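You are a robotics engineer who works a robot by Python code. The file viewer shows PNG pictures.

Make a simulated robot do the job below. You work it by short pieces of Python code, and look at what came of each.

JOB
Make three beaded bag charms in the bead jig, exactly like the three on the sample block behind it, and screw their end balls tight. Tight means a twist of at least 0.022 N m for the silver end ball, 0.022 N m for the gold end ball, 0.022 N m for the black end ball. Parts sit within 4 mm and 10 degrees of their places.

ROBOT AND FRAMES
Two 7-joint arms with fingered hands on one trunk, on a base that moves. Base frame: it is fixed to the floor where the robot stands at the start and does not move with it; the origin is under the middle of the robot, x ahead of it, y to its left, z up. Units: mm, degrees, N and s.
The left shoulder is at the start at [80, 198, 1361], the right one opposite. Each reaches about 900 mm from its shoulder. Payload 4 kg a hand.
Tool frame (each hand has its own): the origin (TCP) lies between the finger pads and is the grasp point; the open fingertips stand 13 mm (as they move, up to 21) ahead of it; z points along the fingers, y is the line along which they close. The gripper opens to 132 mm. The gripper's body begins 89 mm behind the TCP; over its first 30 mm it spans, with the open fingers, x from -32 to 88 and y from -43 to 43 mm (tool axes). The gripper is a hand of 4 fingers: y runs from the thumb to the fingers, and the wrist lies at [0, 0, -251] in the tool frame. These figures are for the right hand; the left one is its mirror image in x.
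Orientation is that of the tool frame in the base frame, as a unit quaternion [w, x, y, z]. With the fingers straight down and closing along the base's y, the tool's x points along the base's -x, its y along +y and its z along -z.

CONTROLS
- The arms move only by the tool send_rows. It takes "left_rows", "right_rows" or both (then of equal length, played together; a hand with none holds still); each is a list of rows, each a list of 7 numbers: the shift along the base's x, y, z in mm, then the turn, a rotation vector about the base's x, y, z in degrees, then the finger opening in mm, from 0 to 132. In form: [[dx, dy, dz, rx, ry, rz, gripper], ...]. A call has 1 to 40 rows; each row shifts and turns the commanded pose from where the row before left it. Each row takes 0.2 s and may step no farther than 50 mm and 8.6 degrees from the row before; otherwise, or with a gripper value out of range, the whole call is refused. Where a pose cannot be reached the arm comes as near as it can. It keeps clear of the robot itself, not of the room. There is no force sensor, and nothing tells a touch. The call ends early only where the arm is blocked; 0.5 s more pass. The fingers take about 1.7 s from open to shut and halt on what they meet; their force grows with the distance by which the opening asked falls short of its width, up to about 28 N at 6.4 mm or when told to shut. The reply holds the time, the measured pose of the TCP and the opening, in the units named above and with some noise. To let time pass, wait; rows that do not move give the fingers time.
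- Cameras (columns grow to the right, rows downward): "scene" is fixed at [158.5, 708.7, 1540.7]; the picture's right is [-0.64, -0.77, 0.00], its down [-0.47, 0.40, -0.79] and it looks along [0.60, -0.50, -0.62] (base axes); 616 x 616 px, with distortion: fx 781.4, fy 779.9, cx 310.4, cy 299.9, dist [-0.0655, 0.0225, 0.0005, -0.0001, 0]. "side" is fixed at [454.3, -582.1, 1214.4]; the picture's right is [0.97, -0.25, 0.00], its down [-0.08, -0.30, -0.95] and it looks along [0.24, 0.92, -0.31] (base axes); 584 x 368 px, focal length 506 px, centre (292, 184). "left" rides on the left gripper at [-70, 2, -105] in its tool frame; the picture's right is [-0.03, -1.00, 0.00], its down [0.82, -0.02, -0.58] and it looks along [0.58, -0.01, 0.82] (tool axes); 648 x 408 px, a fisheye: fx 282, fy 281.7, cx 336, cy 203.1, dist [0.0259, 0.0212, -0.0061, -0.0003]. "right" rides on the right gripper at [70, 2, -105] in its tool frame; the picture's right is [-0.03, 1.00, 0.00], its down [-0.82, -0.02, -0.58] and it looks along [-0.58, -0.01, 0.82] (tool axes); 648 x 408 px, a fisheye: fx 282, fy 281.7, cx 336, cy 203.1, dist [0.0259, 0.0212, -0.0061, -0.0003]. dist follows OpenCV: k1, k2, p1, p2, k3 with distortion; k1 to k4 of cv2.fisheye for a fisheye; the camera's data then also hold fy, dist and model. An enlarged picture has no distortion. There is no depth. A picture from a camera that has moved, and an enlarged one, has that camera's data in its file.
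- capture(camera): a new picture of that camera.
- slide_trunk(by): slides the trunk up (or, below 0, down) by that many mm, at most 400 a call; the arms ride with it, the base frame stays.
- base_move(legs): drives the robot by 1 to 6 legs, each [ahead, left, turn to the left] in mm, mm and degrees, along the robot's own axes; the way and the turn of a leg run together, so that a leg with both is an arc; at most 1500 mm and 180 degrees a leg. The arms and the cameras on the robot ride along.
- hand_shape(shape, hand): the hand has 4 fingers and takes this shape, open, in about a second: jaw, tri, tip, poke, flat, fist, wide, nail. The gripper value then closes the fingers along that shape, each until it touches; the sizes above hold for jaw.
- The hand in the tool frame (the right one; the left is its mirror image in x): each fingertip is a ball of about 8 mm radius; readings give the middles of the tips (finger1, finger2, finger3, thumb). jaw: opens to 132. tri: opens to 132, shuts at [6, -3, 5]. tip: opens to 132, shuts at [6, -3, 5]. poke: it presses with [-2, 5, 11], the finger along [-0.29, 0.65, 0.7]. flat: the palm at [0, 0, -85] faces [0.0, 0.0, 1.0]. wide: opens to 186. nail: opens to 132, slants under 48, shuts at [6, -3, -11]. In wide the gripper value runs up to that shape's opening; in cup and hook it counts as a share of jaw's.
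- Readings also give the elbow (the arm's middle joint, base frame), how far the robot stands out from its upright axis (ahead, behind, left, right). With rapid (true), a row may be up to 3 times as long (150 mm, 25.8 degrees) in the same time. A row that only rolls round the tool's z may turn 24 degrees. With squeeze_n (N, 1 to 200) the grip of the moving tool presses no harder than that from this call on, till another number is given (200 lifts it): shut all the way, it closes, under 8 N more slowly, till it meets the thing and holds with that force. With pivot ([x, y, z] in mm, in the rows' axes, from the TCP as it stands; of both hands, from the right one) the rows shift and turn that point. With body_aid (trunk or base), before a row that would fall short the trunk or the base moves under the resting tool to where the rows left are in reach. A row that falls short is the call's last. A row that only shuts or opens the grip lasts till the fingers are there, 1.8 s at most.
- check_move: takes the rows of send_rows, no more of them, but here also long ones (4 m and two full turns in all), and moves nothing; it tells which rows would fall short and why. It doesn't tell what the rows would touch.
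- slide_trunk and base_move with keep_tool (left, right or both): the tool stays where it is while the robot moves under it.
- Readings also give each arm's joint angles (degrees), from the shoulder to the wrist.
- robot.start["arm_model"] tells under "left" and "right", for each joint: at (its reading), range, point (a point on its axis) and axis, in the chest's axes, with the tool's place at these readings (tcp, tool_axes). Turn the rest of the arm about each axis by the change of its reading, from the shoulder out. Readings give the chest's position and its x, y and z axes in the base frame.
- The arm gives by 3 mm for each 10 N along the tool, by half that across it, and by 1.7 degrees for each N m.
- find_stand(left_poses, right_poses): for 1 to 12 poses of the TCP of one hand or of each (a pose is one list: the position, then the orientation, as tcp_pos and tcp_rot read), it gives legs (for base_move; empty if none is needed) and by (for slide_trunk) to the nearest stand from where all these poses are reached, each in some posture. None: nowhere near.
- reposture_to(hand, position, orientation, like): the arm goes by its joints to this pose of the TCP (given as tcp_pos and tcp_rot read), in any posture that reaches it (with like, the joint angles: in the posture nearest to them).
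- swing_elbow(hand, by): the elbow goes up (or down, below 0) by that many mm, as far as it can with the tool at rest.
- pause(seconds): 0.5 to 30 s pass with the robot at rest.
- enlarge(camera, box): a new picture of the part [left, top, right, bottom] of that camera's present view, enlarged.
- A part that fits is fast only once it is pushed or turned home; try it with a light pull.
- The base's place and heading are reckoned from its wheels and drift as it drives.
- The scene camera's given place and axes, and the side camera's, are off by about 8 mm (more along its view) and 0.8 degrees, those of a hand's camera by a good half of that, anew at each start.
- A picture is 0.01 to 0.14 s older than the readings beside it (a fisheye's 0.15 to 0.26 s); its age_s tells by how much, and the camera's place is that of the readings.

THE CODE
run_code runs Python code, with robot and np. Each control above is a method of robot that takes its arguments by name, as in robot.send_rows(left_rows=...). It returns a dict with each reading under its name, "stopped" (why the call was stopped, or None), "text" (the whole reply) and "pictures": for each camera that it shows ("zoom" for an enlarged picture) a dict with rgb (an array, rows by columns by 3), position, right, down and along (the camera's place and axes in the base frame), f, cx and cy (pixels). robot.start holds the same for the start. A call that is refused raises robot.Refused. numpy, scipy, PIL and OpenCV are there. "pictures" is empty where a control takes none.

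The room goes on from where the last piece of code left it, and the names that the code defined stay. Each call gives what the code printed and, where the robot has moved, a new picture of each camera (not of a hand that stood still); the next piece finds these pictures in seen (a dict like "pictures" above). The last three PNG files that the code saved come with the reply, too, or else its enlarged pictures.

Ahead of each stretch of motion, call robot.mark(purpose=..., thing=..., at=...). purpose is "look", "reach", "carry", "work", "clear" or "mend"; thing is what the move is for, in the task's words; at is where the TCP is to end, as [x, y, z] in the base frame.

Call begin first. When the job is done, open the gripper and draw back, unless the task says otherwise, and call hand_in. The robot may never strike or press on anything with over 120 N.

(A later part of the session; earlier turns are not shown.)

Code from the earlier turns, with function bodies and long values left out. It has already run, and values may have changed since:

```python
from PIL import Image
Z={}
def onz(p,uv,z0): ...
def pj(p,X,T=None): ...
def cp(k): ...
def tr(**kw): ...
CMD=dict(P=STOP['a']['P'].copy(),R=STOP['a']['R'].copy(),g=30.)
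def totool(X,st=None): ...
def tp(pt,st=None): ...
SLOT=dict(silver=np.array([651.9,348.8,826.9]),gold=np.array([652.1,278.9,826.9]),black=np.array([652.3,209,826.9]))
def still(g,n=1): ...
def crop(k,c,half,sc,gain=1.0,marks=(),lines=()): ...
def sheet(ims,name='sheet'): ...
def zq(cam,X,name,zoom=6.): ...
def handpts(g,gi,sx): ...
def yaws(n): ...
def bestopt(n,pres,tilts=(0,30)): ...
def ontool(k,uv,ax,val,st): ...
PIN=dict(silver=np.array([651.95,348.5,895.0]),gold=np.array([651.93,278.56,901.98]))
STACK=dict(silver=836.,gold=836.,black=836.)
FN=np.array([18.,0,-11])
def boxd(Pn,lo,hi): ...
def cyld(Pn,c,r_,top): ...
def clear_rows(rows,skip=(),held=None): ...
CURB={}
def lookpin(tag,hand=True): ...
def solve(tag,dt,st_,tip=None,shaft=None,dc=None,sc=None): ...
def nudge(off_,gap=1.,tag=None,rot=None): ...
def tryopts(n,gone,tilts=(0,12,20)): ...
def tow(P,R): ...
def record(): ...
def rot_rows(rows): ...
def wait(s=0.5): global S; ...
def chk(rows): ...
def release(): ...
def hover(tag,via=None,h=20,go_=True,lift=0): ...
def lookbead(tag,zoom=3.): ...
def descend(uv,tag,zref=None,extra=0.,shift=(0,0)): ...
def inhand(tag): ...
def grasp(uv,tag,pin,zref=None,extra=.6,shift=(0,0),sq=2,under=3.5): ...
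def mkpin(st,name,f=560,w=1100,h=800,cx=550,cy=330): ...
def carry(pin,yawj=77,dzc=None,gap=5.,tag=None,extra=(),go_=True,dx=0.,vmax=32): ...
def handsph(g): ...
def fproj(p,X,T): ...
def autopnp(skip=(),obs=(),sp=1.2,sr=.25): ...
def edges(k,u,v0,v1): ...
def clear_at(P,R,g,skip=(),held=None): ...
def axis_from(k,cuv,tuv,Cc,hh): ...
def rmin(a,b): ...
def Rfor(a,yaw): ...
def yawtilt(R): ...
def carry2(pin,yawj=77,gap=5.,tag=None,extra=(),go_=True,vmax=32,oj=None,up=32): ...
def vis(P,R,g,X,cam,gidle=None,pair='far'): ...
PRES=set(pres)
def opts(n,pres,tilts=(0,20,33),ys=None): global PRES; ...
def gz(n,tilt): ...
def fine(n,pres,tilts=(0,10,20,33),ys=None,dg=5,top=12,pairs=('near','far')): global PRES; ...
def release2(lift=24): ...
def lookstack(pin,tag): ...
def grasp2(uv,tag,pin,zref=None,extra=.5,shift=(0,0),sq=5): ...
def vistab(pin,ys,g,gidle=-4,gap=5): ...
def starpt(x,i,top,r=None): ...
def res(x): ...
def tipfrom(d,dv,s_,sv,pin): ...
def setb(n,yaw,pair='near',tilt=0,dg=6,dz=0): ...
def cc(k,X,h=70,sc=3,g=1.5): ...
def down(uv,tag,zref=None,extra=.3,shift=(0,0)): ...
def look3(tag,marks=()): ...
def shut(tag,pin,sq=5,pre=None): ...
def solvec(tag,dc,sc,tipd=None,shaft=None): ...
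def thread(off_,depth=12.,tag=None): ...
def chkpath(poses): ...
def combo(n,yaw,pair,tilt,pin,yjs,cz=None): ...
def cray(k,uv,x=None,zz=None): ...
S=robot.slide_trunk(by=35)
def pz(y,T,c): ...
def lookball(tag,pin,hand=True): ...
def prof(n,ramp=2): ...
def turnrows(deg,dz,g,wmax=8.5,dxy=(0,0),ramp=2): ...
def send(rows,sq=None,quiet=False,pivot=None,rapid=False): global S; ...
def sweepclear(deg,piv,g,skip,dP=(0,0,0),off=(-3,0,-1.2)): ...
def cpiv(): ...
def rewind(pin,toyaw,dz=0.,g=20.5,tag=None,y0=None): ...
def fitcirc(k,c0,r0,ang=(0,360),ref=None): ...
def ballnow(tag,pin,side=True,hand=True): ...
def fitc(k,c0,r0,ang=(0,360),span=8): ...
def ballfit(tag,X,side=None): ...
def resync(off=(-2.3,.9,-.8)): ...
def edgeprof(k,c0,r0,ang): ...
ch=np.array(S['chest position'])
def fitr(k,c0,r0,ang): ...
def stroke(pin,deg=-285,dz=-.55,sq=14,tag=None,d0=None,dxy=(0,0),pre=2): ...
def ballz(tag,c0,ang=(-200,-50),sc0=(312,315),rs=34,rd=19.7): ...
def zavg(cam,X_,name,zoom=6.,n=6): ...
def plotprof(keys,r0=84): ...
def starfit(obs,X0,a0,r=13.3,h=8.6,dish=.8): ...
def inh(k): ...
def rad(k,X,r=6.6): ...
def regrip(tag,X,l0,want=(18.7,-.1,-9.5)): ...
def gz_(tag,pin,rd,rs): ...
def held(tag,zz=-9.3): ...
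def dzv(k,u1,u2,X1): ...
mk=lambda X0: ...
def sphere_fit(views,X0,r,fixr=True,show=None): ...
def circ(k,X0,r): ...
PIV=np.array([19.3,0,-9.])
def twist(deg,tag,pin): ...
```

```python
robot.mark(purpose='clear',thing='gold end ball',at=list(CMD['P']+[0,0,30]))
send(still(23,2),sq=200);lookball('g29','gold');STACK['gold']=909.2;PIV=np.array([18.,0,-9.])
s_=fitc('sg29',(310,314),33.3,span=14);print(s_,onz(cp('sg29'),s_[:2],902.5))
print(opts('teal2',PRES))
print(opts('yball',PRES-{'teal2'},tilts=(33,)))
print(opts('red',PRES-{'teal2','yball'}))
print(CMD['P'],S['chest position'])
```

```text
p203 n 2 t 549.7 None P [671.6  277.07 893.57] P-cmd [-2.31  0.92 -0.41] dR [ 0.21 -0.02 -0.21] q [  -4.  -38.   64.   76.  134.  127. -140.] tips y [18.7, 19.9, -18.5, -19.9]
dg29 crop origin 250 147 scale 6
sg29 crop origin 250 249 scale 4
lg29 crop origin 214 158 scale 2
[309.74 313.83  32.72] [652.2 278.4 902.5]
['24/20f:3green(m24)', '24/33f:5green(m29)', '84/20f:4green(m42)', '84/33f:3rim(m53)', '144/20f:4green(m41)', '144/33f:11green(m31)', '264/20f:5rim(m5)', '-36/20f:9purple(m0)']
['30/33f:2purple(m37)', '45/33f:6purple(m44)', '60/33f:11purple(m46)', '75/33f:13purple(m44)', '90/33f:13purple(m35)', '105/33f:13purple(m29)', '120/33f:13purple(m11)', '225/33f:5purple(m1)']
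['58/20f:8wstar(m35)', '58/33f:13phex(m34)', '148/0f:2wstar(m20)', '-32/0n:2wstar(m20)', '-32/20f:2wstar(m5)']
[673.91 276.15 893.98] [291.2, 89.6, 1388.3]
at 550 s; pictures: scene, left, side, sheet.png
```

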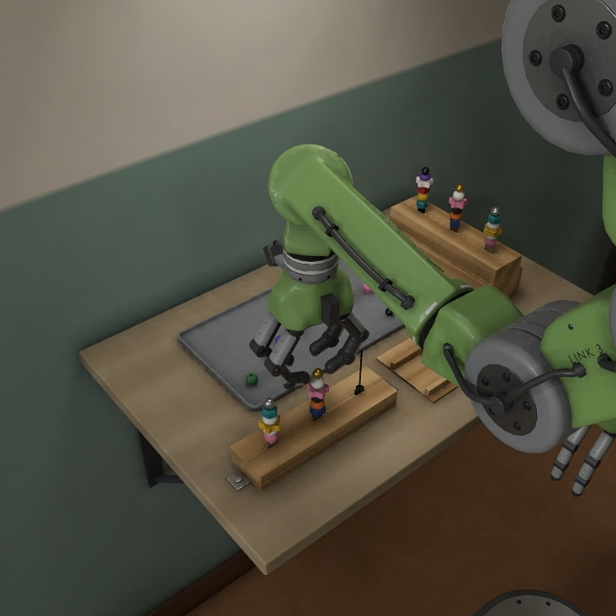

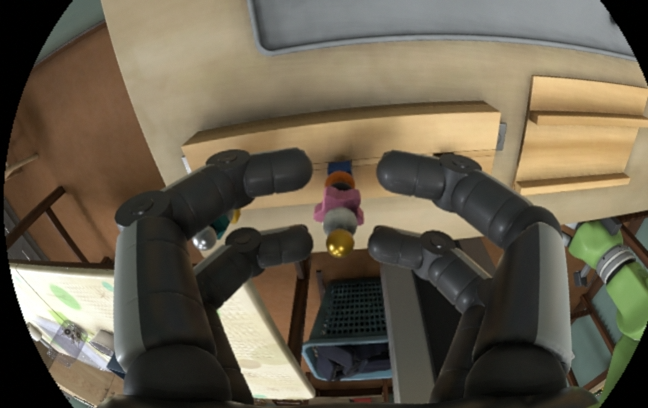

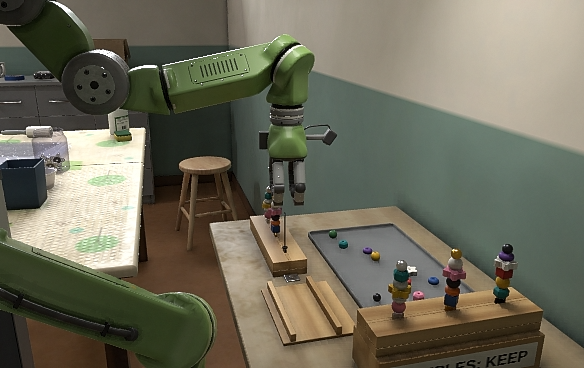

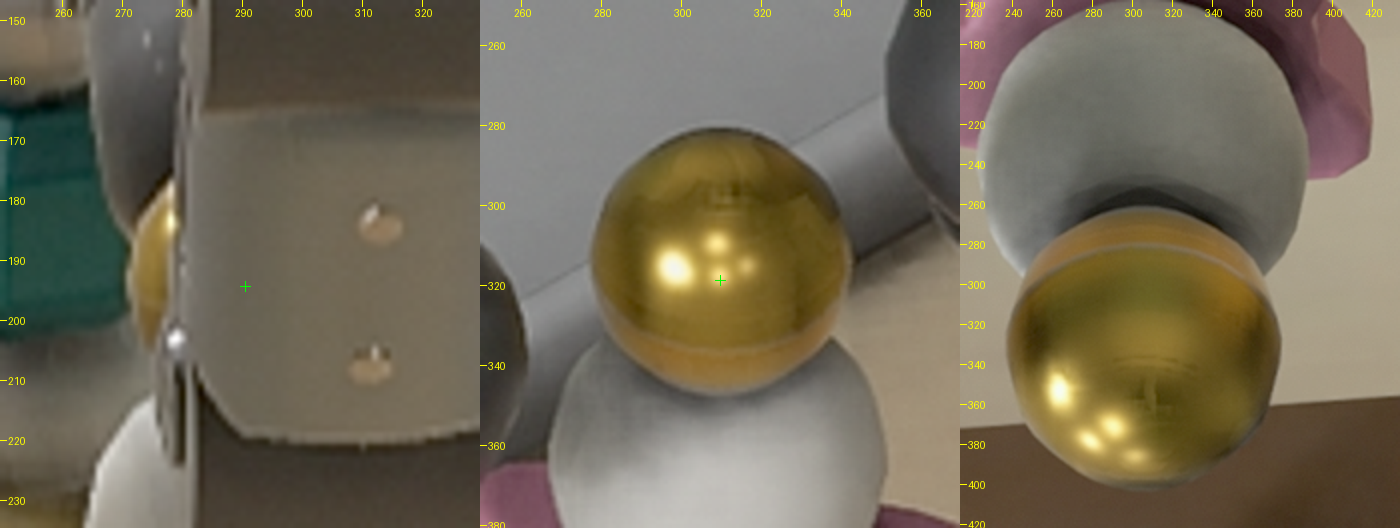

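```python
OFFP=np.array([-2.5,.4,-.6]);OO=(OFFP,np.eye(3));ch[2]=1388
setb('teal2',143.7,'far',32,dz=-1.5)
rows=hover('t2',h=15,lift=34,go_=False);print(clear_rows(rows[2:]) if False else clear_rows(rows,skip=('goldstack','goldpin')));print(np.round(rows[:5],1))
combo('teal2',143.7,'far',32,'black',[95,104,112])
```

```text
rows 26 clear (-2.5, 'goldstack', 0)
(8.0, 'teal2', 23)
[[ 0.   0.   6.9 -0.   0.  -0.  23. ]
 [ 0.4  0.  18.   0.   0.   0.  23. ]
 [ 4.1  0.2  8.8  0.5 -1.   4.8 23. ]
 [ 7.   0.4 -0.   0.7 -1.6  7.6 22.9]
 [ 7.1  0.4 -0.2  0.7 -1.6  7.6 22.9]]
== teal2 143.7 far 32
95 {'scene': [-1.2, -1.7, 3.4], 'side': [6.4, 9.6, 15.1]} [21.2, 'goldstack']
     ok
104 {'scene': [-0.9, -2.1, 3.5], 'side': [5.9, 8.5, 14.0]} [17.7, 'goldstack']
     ok
112 {'scene': [-0.3, -2.7, 2.8], 'side': [5.2, 7.3, 12.9]} [15.6, 'goldstack']
     ok
at 550 s; pictures: scene, side
```

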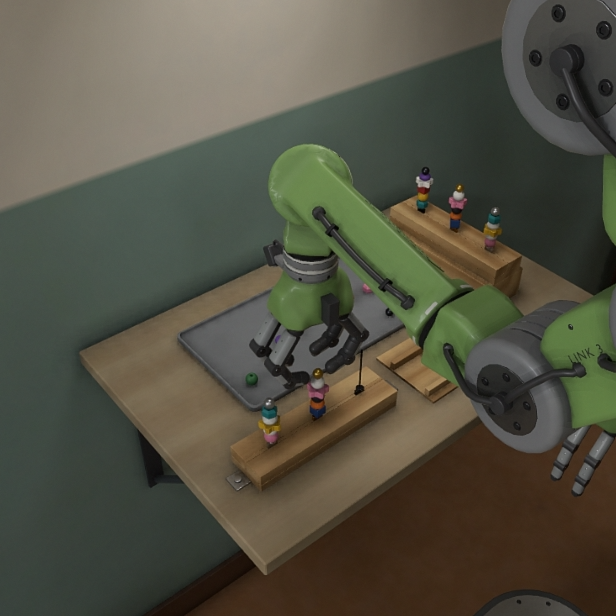

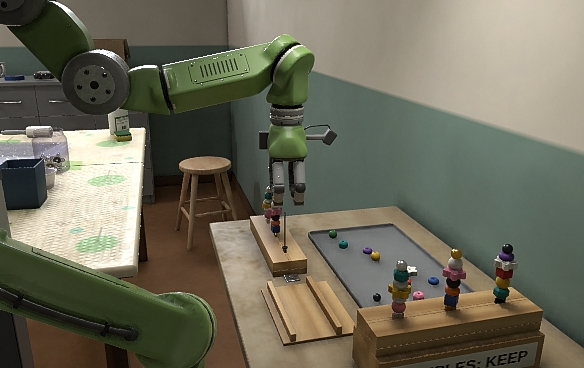

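```python
setb('teal2',143.7,'far',32,dz=-1.5)
hover('t2',h=15,lift=34)
autopnp(skip=('teal2',));print(tp(FN),CURB['X'])
```

```text
rows 26 clear (-2.5, 'goldstack', 0)
p204 n 26 t 555.6 None P [758.53 258.6  827.29] P-cmd [-2.7   0.65 -1.22] dR [-0.72  0.13 -0.1 ] q [-13.  29.   9.  43. 112. 142.   9.] tips y [18.7, 19.9, -18.5, -19.9]
lt2 crop origin 195 207 scale 3
predicted top hole [320.01 301.66]
pnp ['yball', 'purple'] corr [ 0.55 -0.68 -0.12  0.05  0.01 -0.01] res [ 0.6 -0.8 -0.6  1. ] P-cmd [-2.15 -0.03 -1.33]
[776.05 245.4  827.07] [775.73 245.87 812.7 ]
at 556 s; pictures: scene, left, side, sheet.png
```

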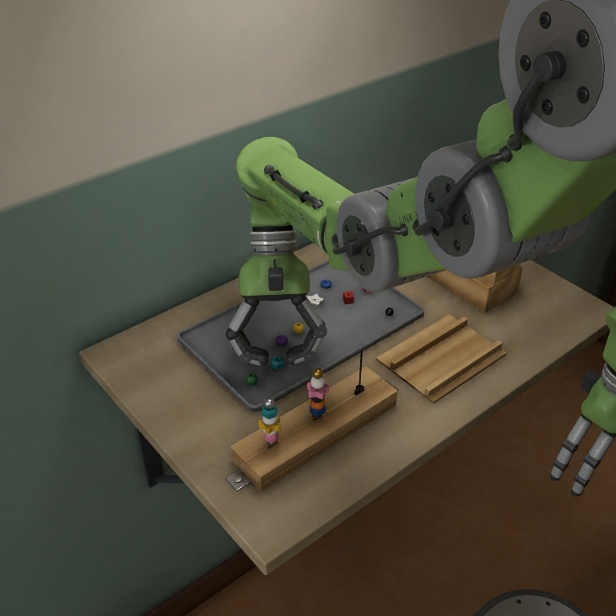

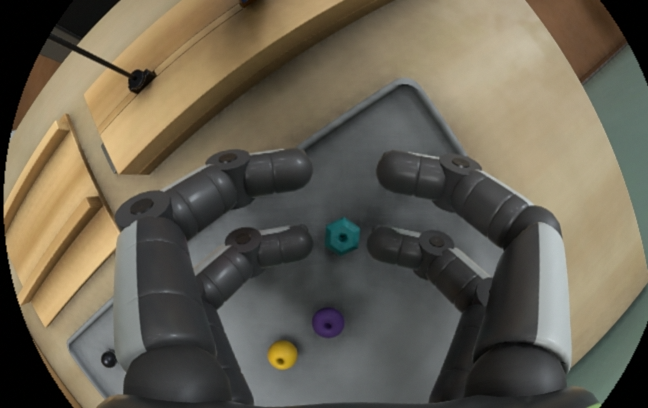

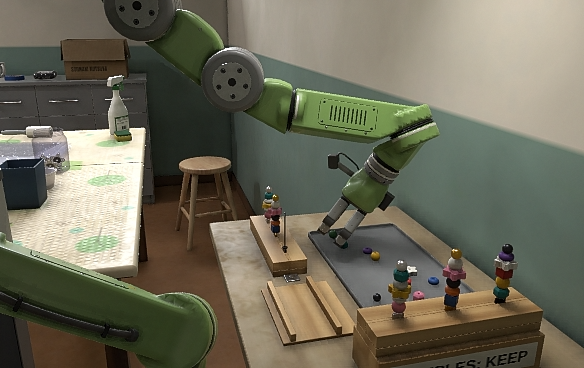

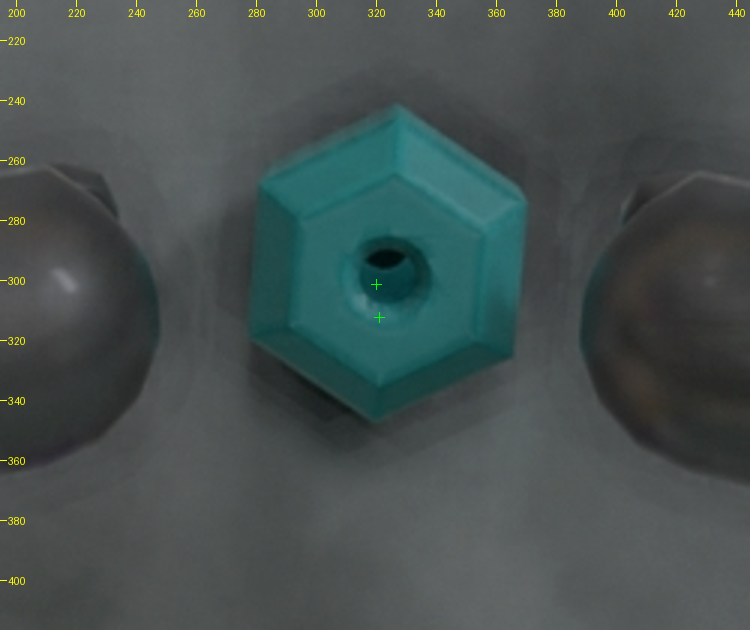

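```python
down((323,300),'t2',extra=.4)
```

```text
seen at [776.31 245.82 816.2 ] shift [ 0.58 -0.04]
move [  0.26   0.42 -14.77]
p205 n 6 t 557.1 None P [757.96 257.86 812.8 ] P-cmd [-3.53 -0.51 -0.94] dR [-0.72 -0.03 -0.06] q [-13.  32.   5.  41. 116. 136.  14.] tips y [18.7, 19.9, -18.5, -19.9]
pnp ['yball', 'purple'] corr [ 0.88 -0.37 -0.1   0.06  0.01 -0.  ] res [ 0.5 -0.7 -0.4  0.8] P-cmd [-2.65 -0.88 -1.03]
pinch at [775.83 244.98 812.64] want [775.73 245.87 812.7 ]
lt2a crop origin 211 204 scale 2
st2a crop origin 218 210 scale 2
dt2a crop origin 221 120 scale 3
at 557 s; pictures: scene, left, side, sheet.png
```

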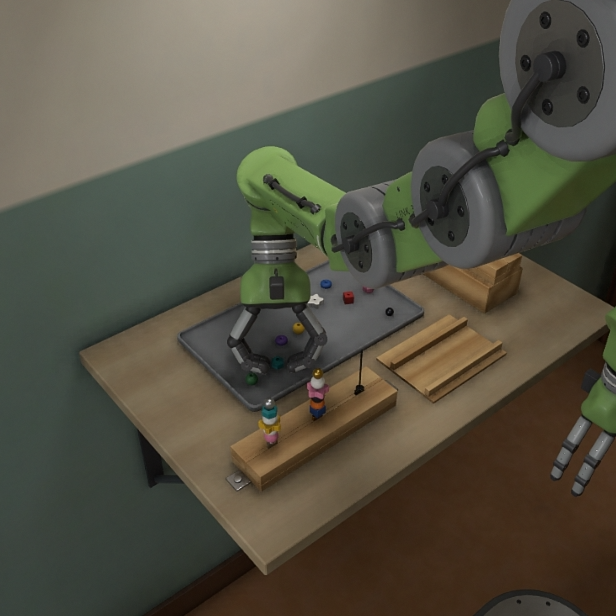

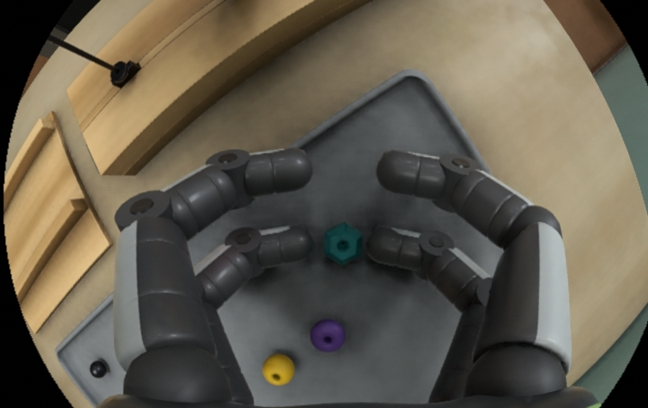

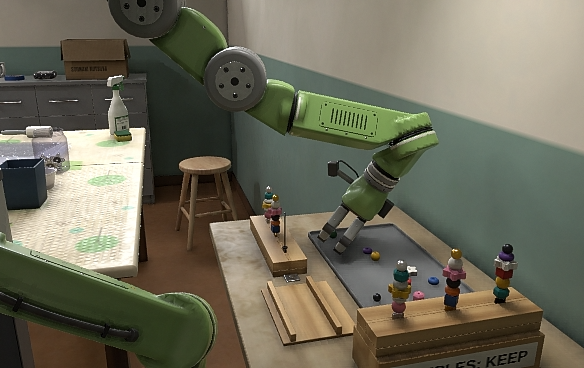

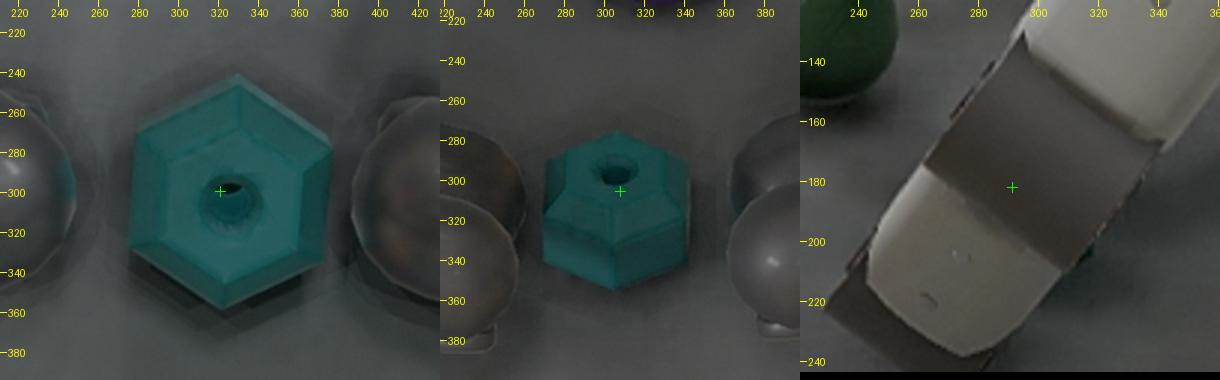

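```python
shut('t2','black',sq=5,pre=[[.6,.8,0,0,0,0,CURB['g']]]+still(0,2))
```

```text
p207 n 6 t 560.5 None P [757.9  259.73 824.99] P-cmd [-4.19  0.56 -0.74] dR [-0.7   0.21 -0.15] q [-13.  30.   9.  42. 112. 141.   9.] tips y [4.2, 13.3, -15.1, -7.8]
lt2b crop origin 211 204 scale 2
st2b crop origin 217 213 scale 2
dt2b crop origin 224 121 scale 3
[[-17.7, 4.2, -11.6], [18.5, 13.3, -10.4], [18.0, -15.1, -10.7], [-18.0, -7.8, -11.6]]
at 561 s; pictures: scene, left, side, sheet.png
```

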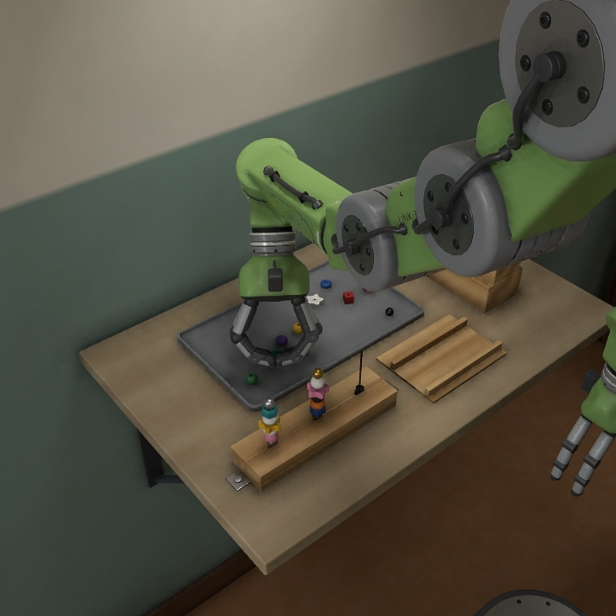

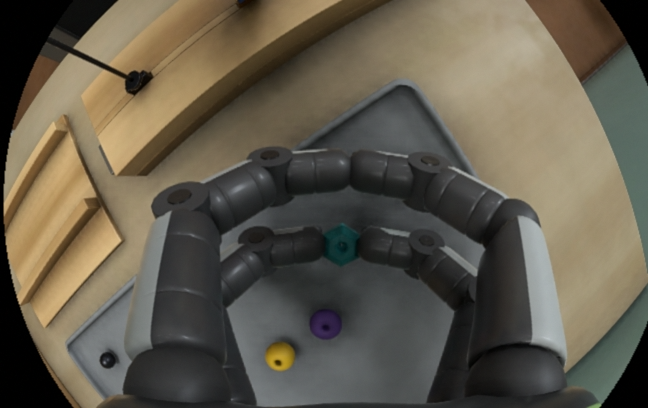

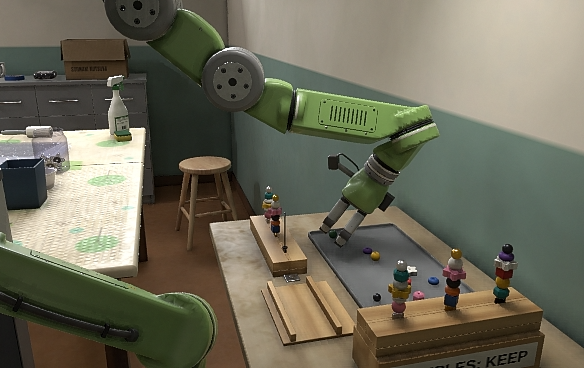

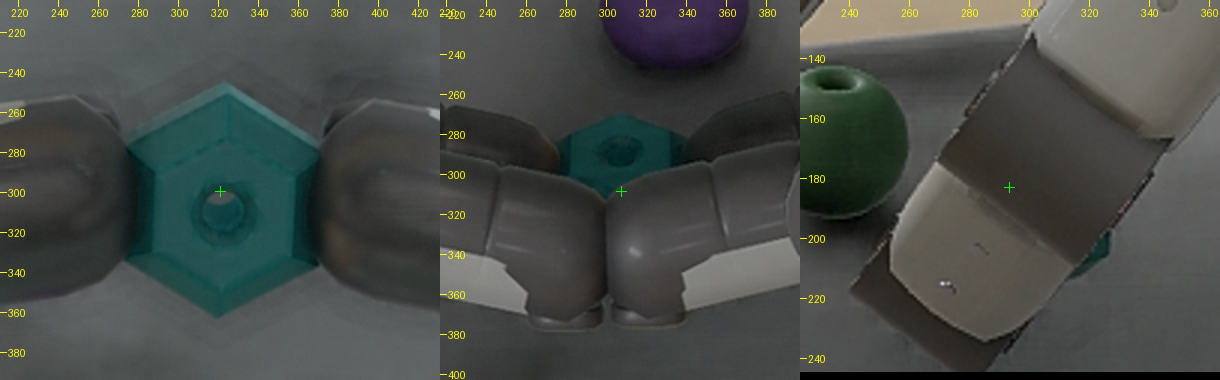

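```python
top_,e=tr(lt2b=(323,310),st2b=(307,288));print(top_,e,totool(top_))
CURB['c']=totool(top_)-CURB['a']*6.5;print(CURB['c'])
T=PIN['black'];zq('side',T,'dkt');zq('scene',T,'skt')
sheet([crop('dkt',pj(Z['dkt'],T),(30,40),6,1.5,marks=[T]),crop('skt',pj(Z['skt'],T),(40,60),4,1.5,marks=[T])]);Image.open('sheet.png').copy().save('held.png')
assert np.linalg.norm(CURB['c']-[19.5,-.3,-8.5])<3
carry2('black',104,gap=5,oj=(np.array([-3.5,.3,-1.2]),np.eye(3)),tag='t2j')
```

```text
[775.3  247.01 830.72] [0.1, 0.1] [ 15.32  -0.03 -16.22]
[ 18.73  -0.09 -10.68]
dkt crop origin 264 143 scale 6
skt crop origin 269 248 scale 4
rows 12 clear (25.7, 'goldstack', 9)
p208 n 12 t 563.0 None P [646.35 228.66 913.6 ] P-cmd [-4.14 -0.26 -0.3 ] dR [-0.06  0.36  0.02] q [-31. -33.  83.  41.  96. 149. -21.] tips y [4.2, 13.3, -13.4, -7.8]
dt2j crop origin 253 134 scale 5
st2j crop origin 246 225 scale 3
lt2j crop origin 237 157 scale 2
pred top: side [291.82 148.61] scene [314.74 268.73]  tip: side [293.53 209.2 ] scene [306.27 337.33]
at 563 s; pictures: scene, left, side, held.png, sheet.png
```

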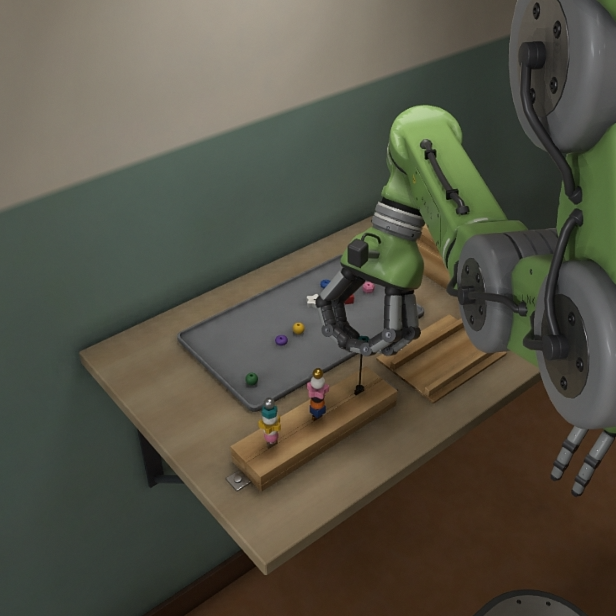

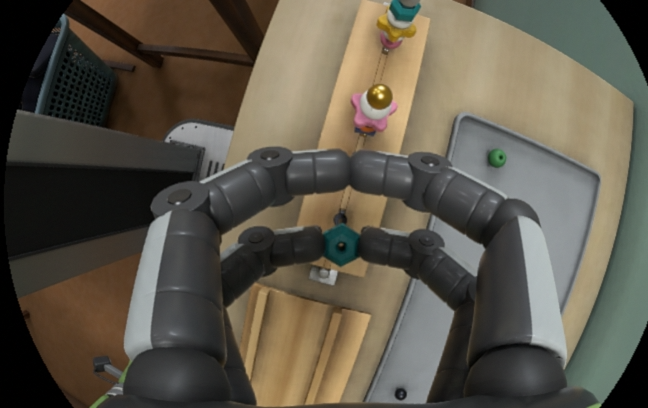

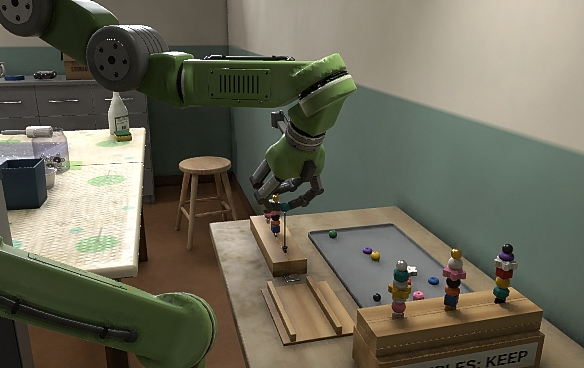

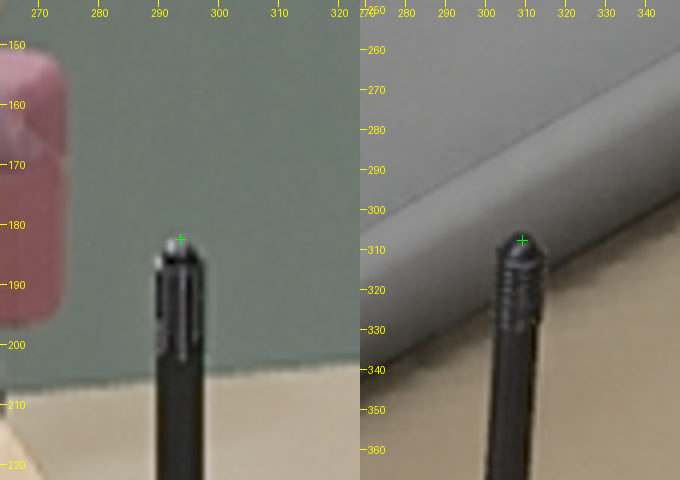

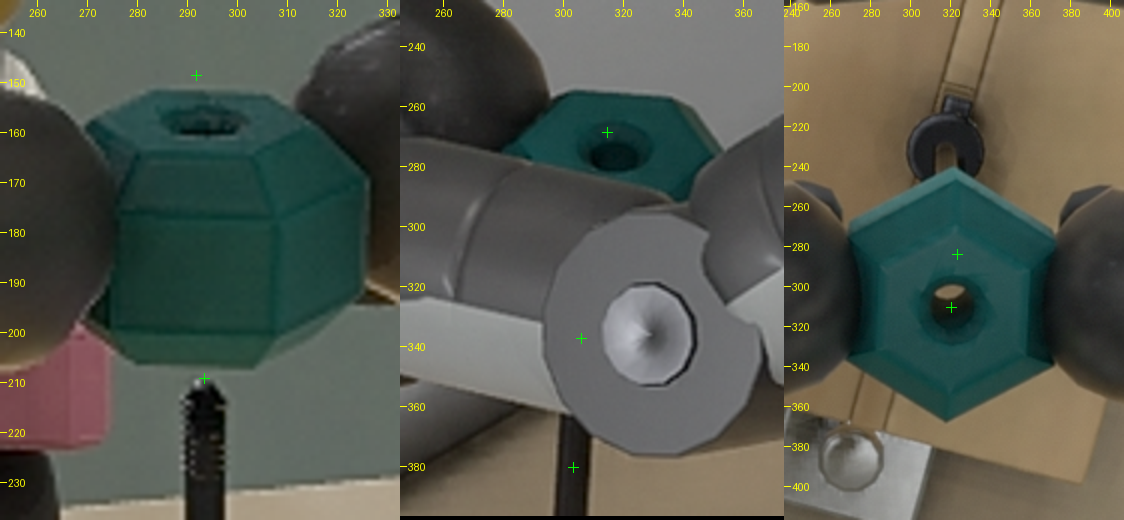

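```python
o=solve('t2j',(294,157.2),(317.3,273),(293.5,209.3),(303,385))
print('hand',onz(cp('lt2j'),(320,311),CURB['bot'][2]+13),onz(cp('lt2j'),(317.5,232),836),SLOT['black'])
o=o+[-.15,0,0]
assert np.linalg.norm(o[:2])<2.6
thread(o,12,'t2t')
```

```text
tip [652.26 208.26 900.48] bottom-tip [-0.23 -1.72  3.71] tilt deg [0. 0.] err [0.1, 0.1]
hand [651.75 207.2  917.19] [651.52 209.1  836.  ] [652.3 209.4 826.9]
p209 n 9 t 565.0 None P [645.97 230.92 896.95] P-cmd [-4.9   0.28 -1.24] dR [-0.14  0.39  0.05] q [-31. -31.  78.  42.  98. 146. -19.] tips y [4.2, 13.3, -13.4, -7.8]
dt2t crop origin 251 160 scale 5
st2t crop origin 238 258 scale 3
lt2t crop origin 236 175 scale 2
pred top: side [288.72 200.14] scene [300.93 335.27]  tip: side [293.5 209.3] scene [303.61 337.26]
at 565 s; pictures: scene, left, side, sheet.png
```

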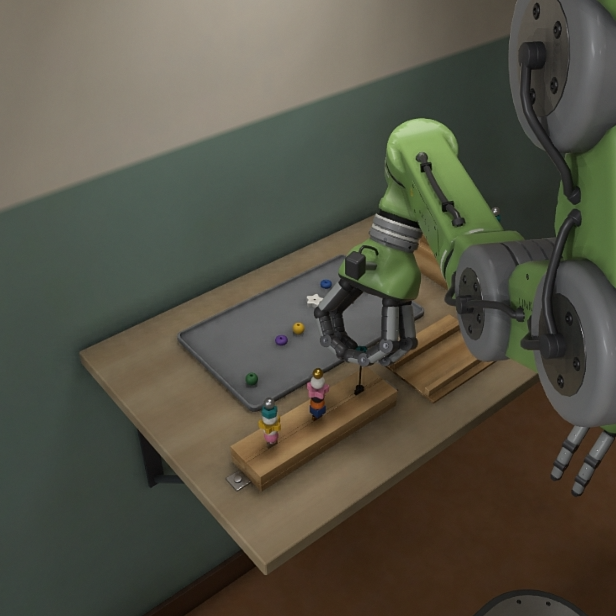

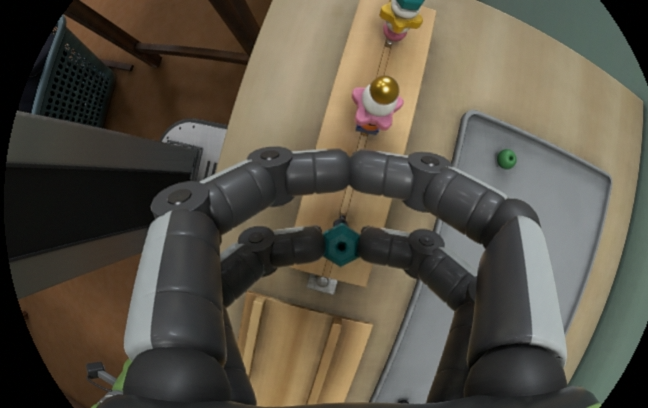

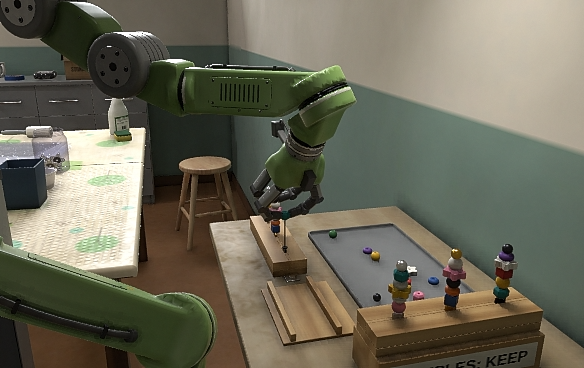

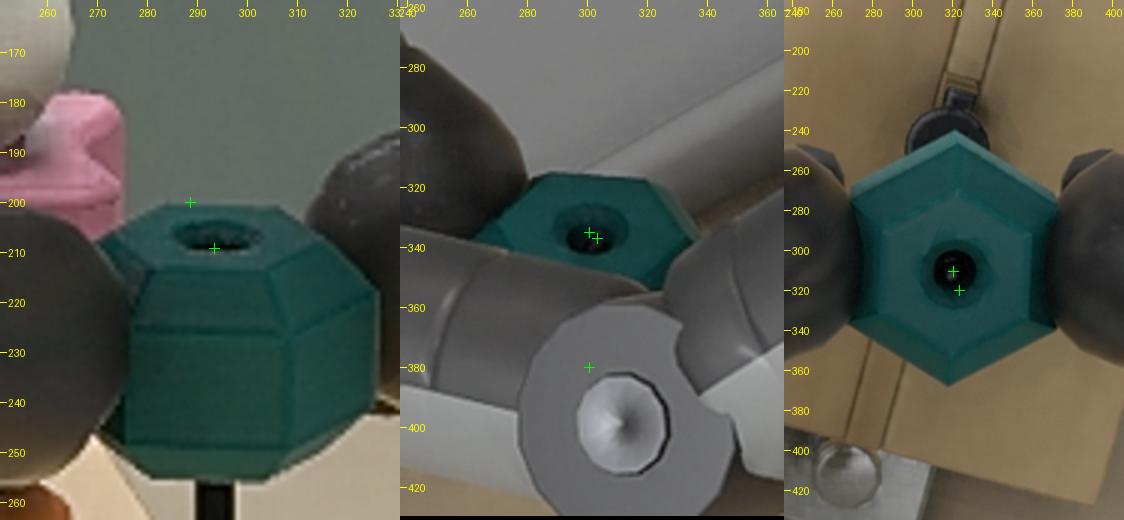

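```python
release2(24)
sheet(lookstack('black','t2'));Image.open('sheet.png').copy().save('held.png')
setb('yball',90,'far',33)
hover('yb',h=15)
autopnp(skip=('yball',));print(tp(FN),CURB['X'])
```

```text
p210 n 5 t 567.1 None P [645.89 230.04 921.9 ] P-cmd [-4.98 -0.6  -0.3 ] dR [-0.08  0.37  0.02] q [-31. -34.  85.  41.  95. 150. -23.] tips y [18.7, 19.7, -18.5, -19.7]
dst2 crop origin 233 60 scale 2
sst2 crop origin 239 182 scale 2
rows 11 clear (9.7, 'yball', 8)
p211 n 11 t 569.3 None P [811.81 199.45 829.87] P-cmd [-3.92 -0.62  0.19] dR [-0.15  0.68 -0.06] q [-27.  20.  31.  26. 114. 114.  -8.] tips y [18.7, 18.8, -18.5, -19.7]
lyb crop origin 194 210 scale 3
predicted top hole [318.74 305.24]
pnp ['green', 'purple'] corr [ 0.76 -0.12 -0.69 -0.16 -0.08  0.09] res [ 0.1  1.1  0.1 -0.6] P-cmd [-3.16 -0.74 -0.5 ]
[812.57 178.24 828.71] [813.23 179.38 813.5 ]
at 569 s; pictures: scene, left, side, held.png, sheet.png
```

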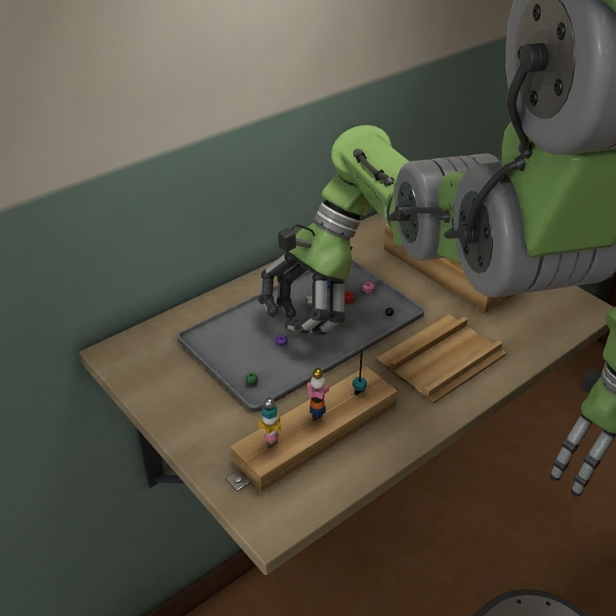

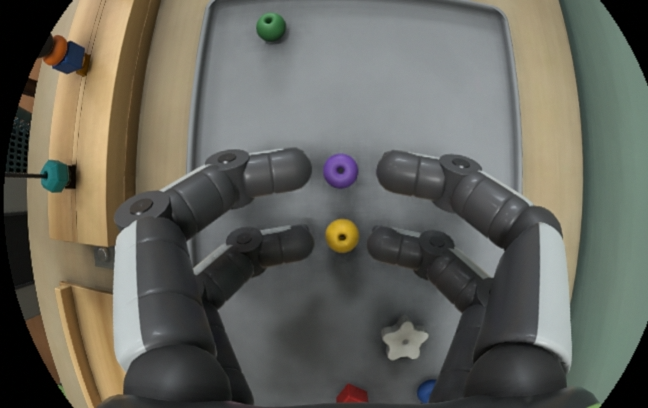

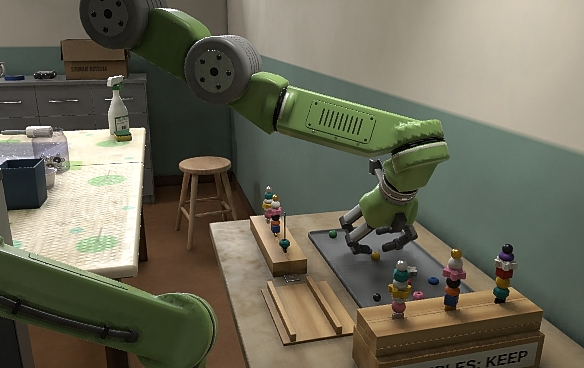

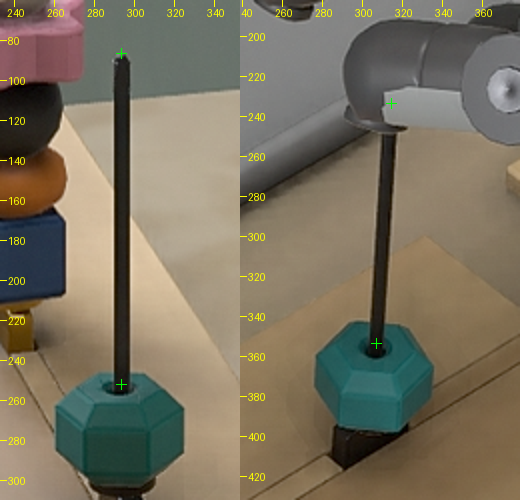

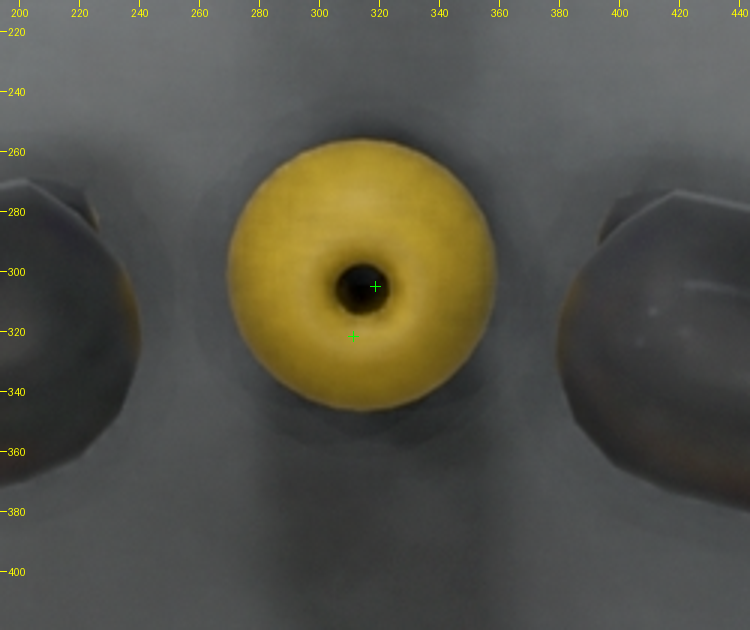

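```python
down((314.3,301),'yb',zref=810.9,extra=.6,shift=(0,.5))
```

```text
seen at [813.39 178.84 810.9 ] shift [ 0.16 -0.54]
move [  0.82   1.1  -15.81]
p212 n 6 t 570.6 None P [814.19 200.65 813.07] P-cmd [-2.35 -0.51 -0.8 ] dR [-0.28  0.6  -0.18] q [-27.  24.  26.  25. 116. 110.  -5.] tips y [18.7, 18.8, -18.5, -19.7]
pnp [] corr [ 0.  0. -0. -0. -0. -0.] res [] P-cmd [-2.35 -0.51 -0.8 ]
pinch at [814.12 179.56 812.59] want [813.23 179.38 813.5 ]
lyba crop origin 211 204 scale 2
syba crop origin 217 212 scale 2
dyba crop origin 223 124 scale 3
at 571 s; pictures: scene, left, side, sheet.png
```

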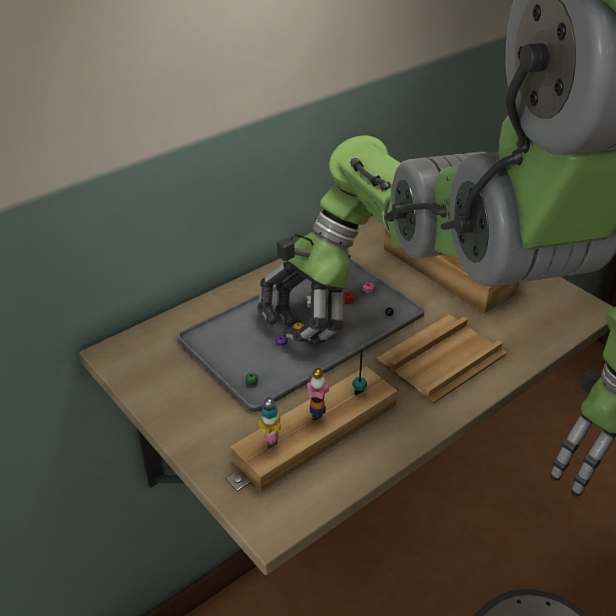

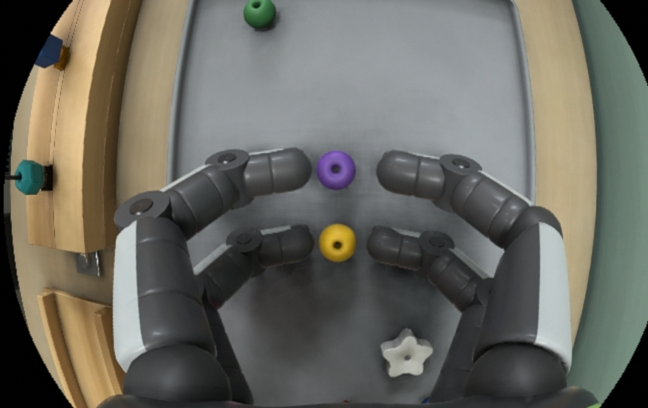

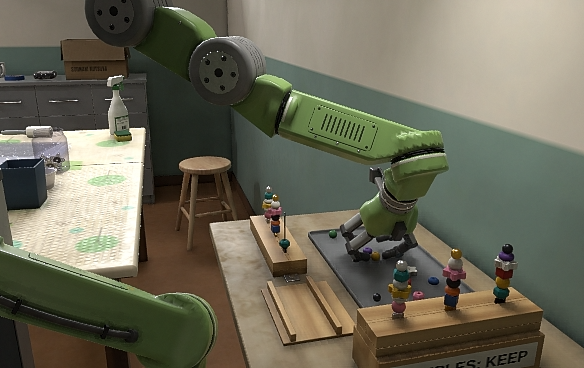

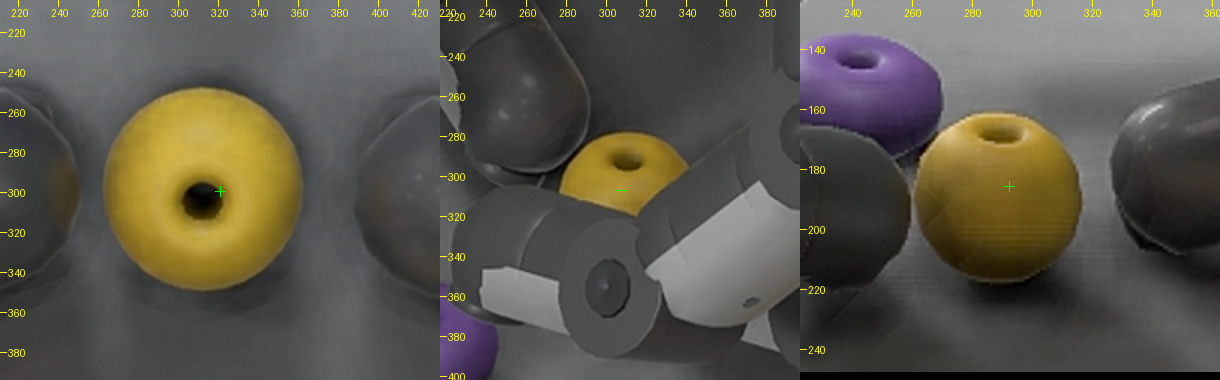

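```python
shut('yb','black',sq=5,pre=[[-1.,.4,0,0,0,0,CURB['g']]]+still(0,2))
```

```text
p214 n 6 t 574.0 None P [812.31 202.47 824.72] P-cmd [-3.23  0.9  -1.15] dR [-0.22  0.58 -0.19] q [-27.  20.  30.  26. 114. 113.  -8.] tips y [3.6, 14.5, -13.3, -7.5]
lybb crop origin 211 204 scale 2
sybb crop origin 219 212 scale 2
dybb crop origin 222 123 scale 3
[[-17.7, 3.6, -11.0], [17.8, 14.5, -11.1], [18.0, -13.3, -11.0], [-17.8, -7.5, -10.9]]
at 574 s; pictures: scene, left, side, sheet.png
```

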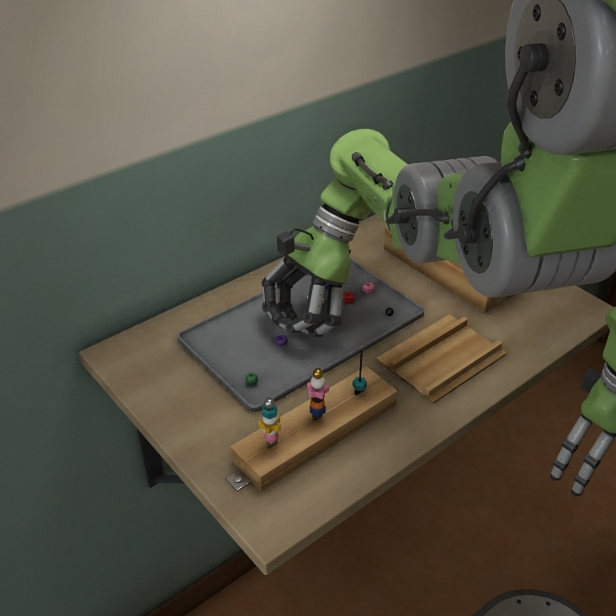

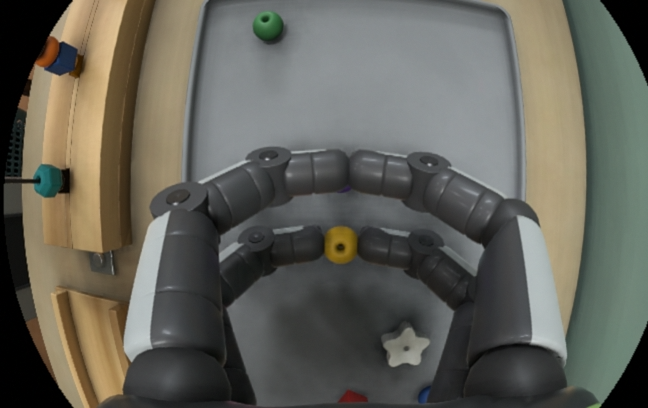

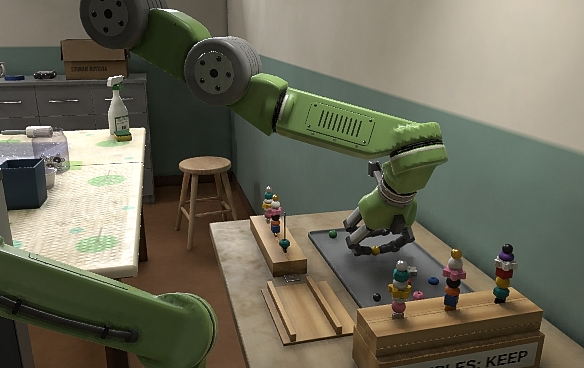

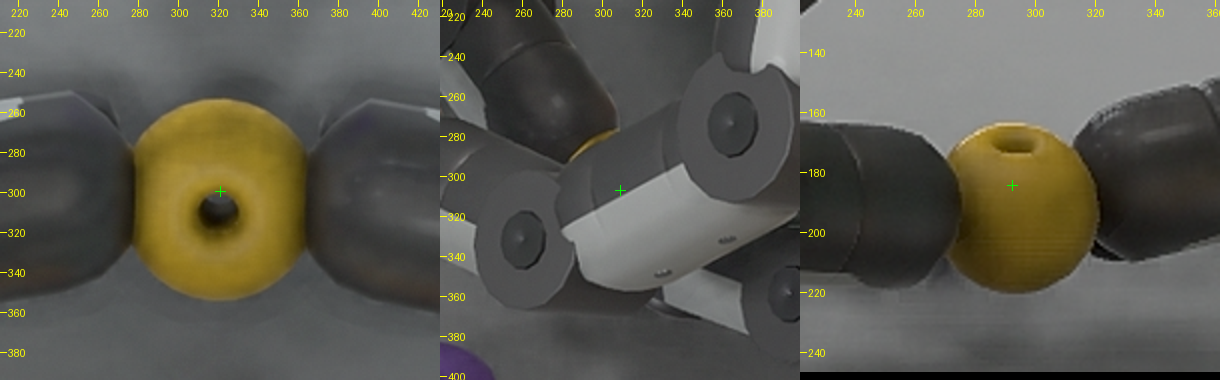

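```python
C,e=tr(dybb=(294,191.7),lybb=(321,303.3));print(C,e,totool(C));CURB['c']=totool(C)
PIN['black']=tipfrom('dst2',(293.5,88),'sst2',(313,252),'black');print(PIN['black'])
carry2('black',104,gap=5,oj=(np.array([-3.8,-.8,-1.5]),np.eye(3)),tag='ybj')
```

```text
[812.34 180.35 822.32] [0.1, 0.1] [19.9  -0.13 -9.96]
[652.26 208.33 900.48]
rows 12 clear (21.1, 'purple', 0)
p215 n 12 t 576.5 None P [645.94 231.76 917.23] P-cmd [-4.67  1.18  0.17] dR [-0.62  0.34 -0.27] q [-31. -33.  83.  41.  94. 150. -23.] tips y [3.6, 14.5, -13.3, -7.5]
dybj crop origin 251 129 scale 5
sybj crop origin 242 225 scale 3
lybj crop origin 236 165 scale 2
pred top: side [288.51 134.79] scene [307.65 262.23]  tip: side [293.42 209.21] scene [306.35 337.42]
at 577 s; pictures: scene, left, side, sheet.png
```

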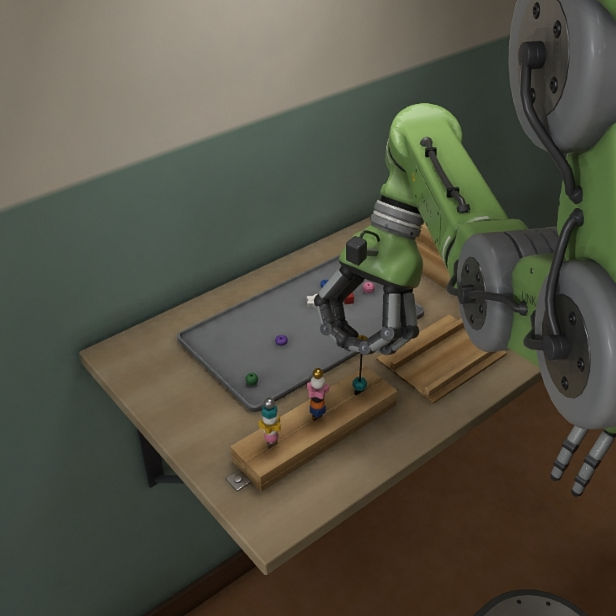

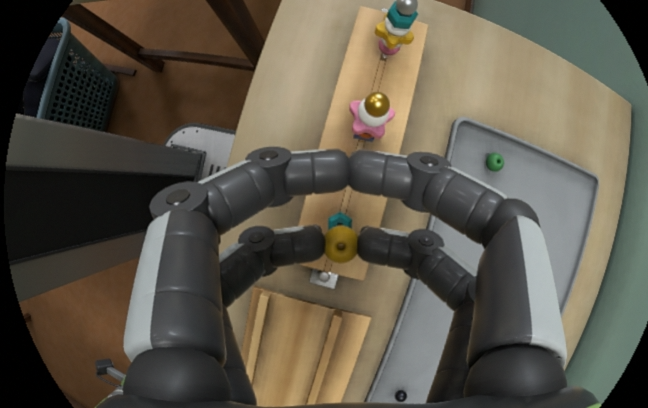

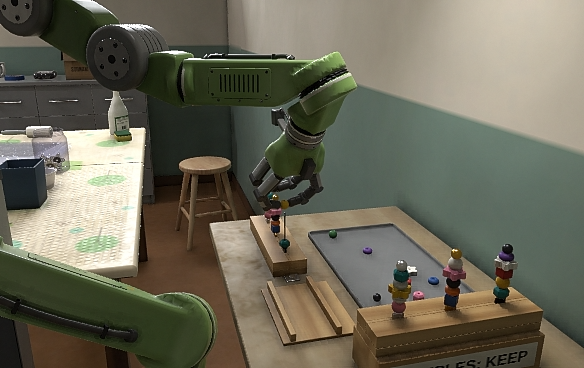

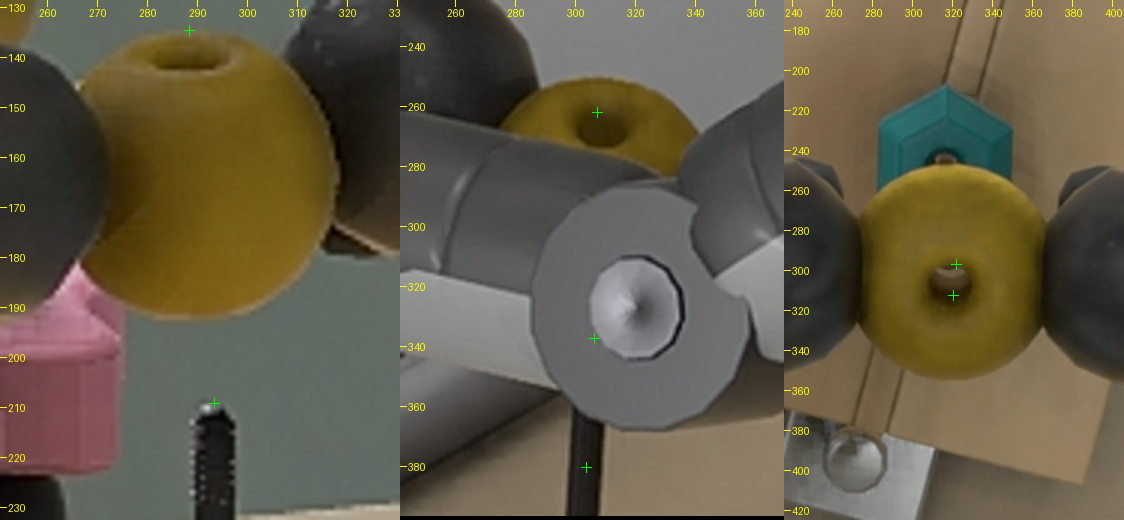

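```python
o=solve('ybj',(288.7,139.2),(310,264.5),(293.3,209.3),(303.3,385))
assert np.linalg.norm(o[:2])<2.6
thread(o,13,'ybt')
```

```text
tip [652.19 208.23 900.5 ] bottom-tip [-0.97  1.33  5.81] tilt deg [0. 0.] err [0.1, 0.1]
p216 n 9 t 578.5 None P [648.07 230.42 898.28] P-cmd [-3.51  1.17  0.03] dR [-0.65  0.36 -0.32] q [-31. -30.  78.  42.  97. 147. -20.] tips y [3.6, 14.5, -13.3, -7.5]
dybt crop origin 255 161 scale 5
sybt crop origin 236 255 scale 3
lybt crop origin 231 171 scale 2
pred top: side [296.74 197.4 ] scene [298.25 323.68]  tip: side [293.29 209.32] scene [303.95 337.33]
at 579 s; pictures: scene, left, side, sheet.png
```

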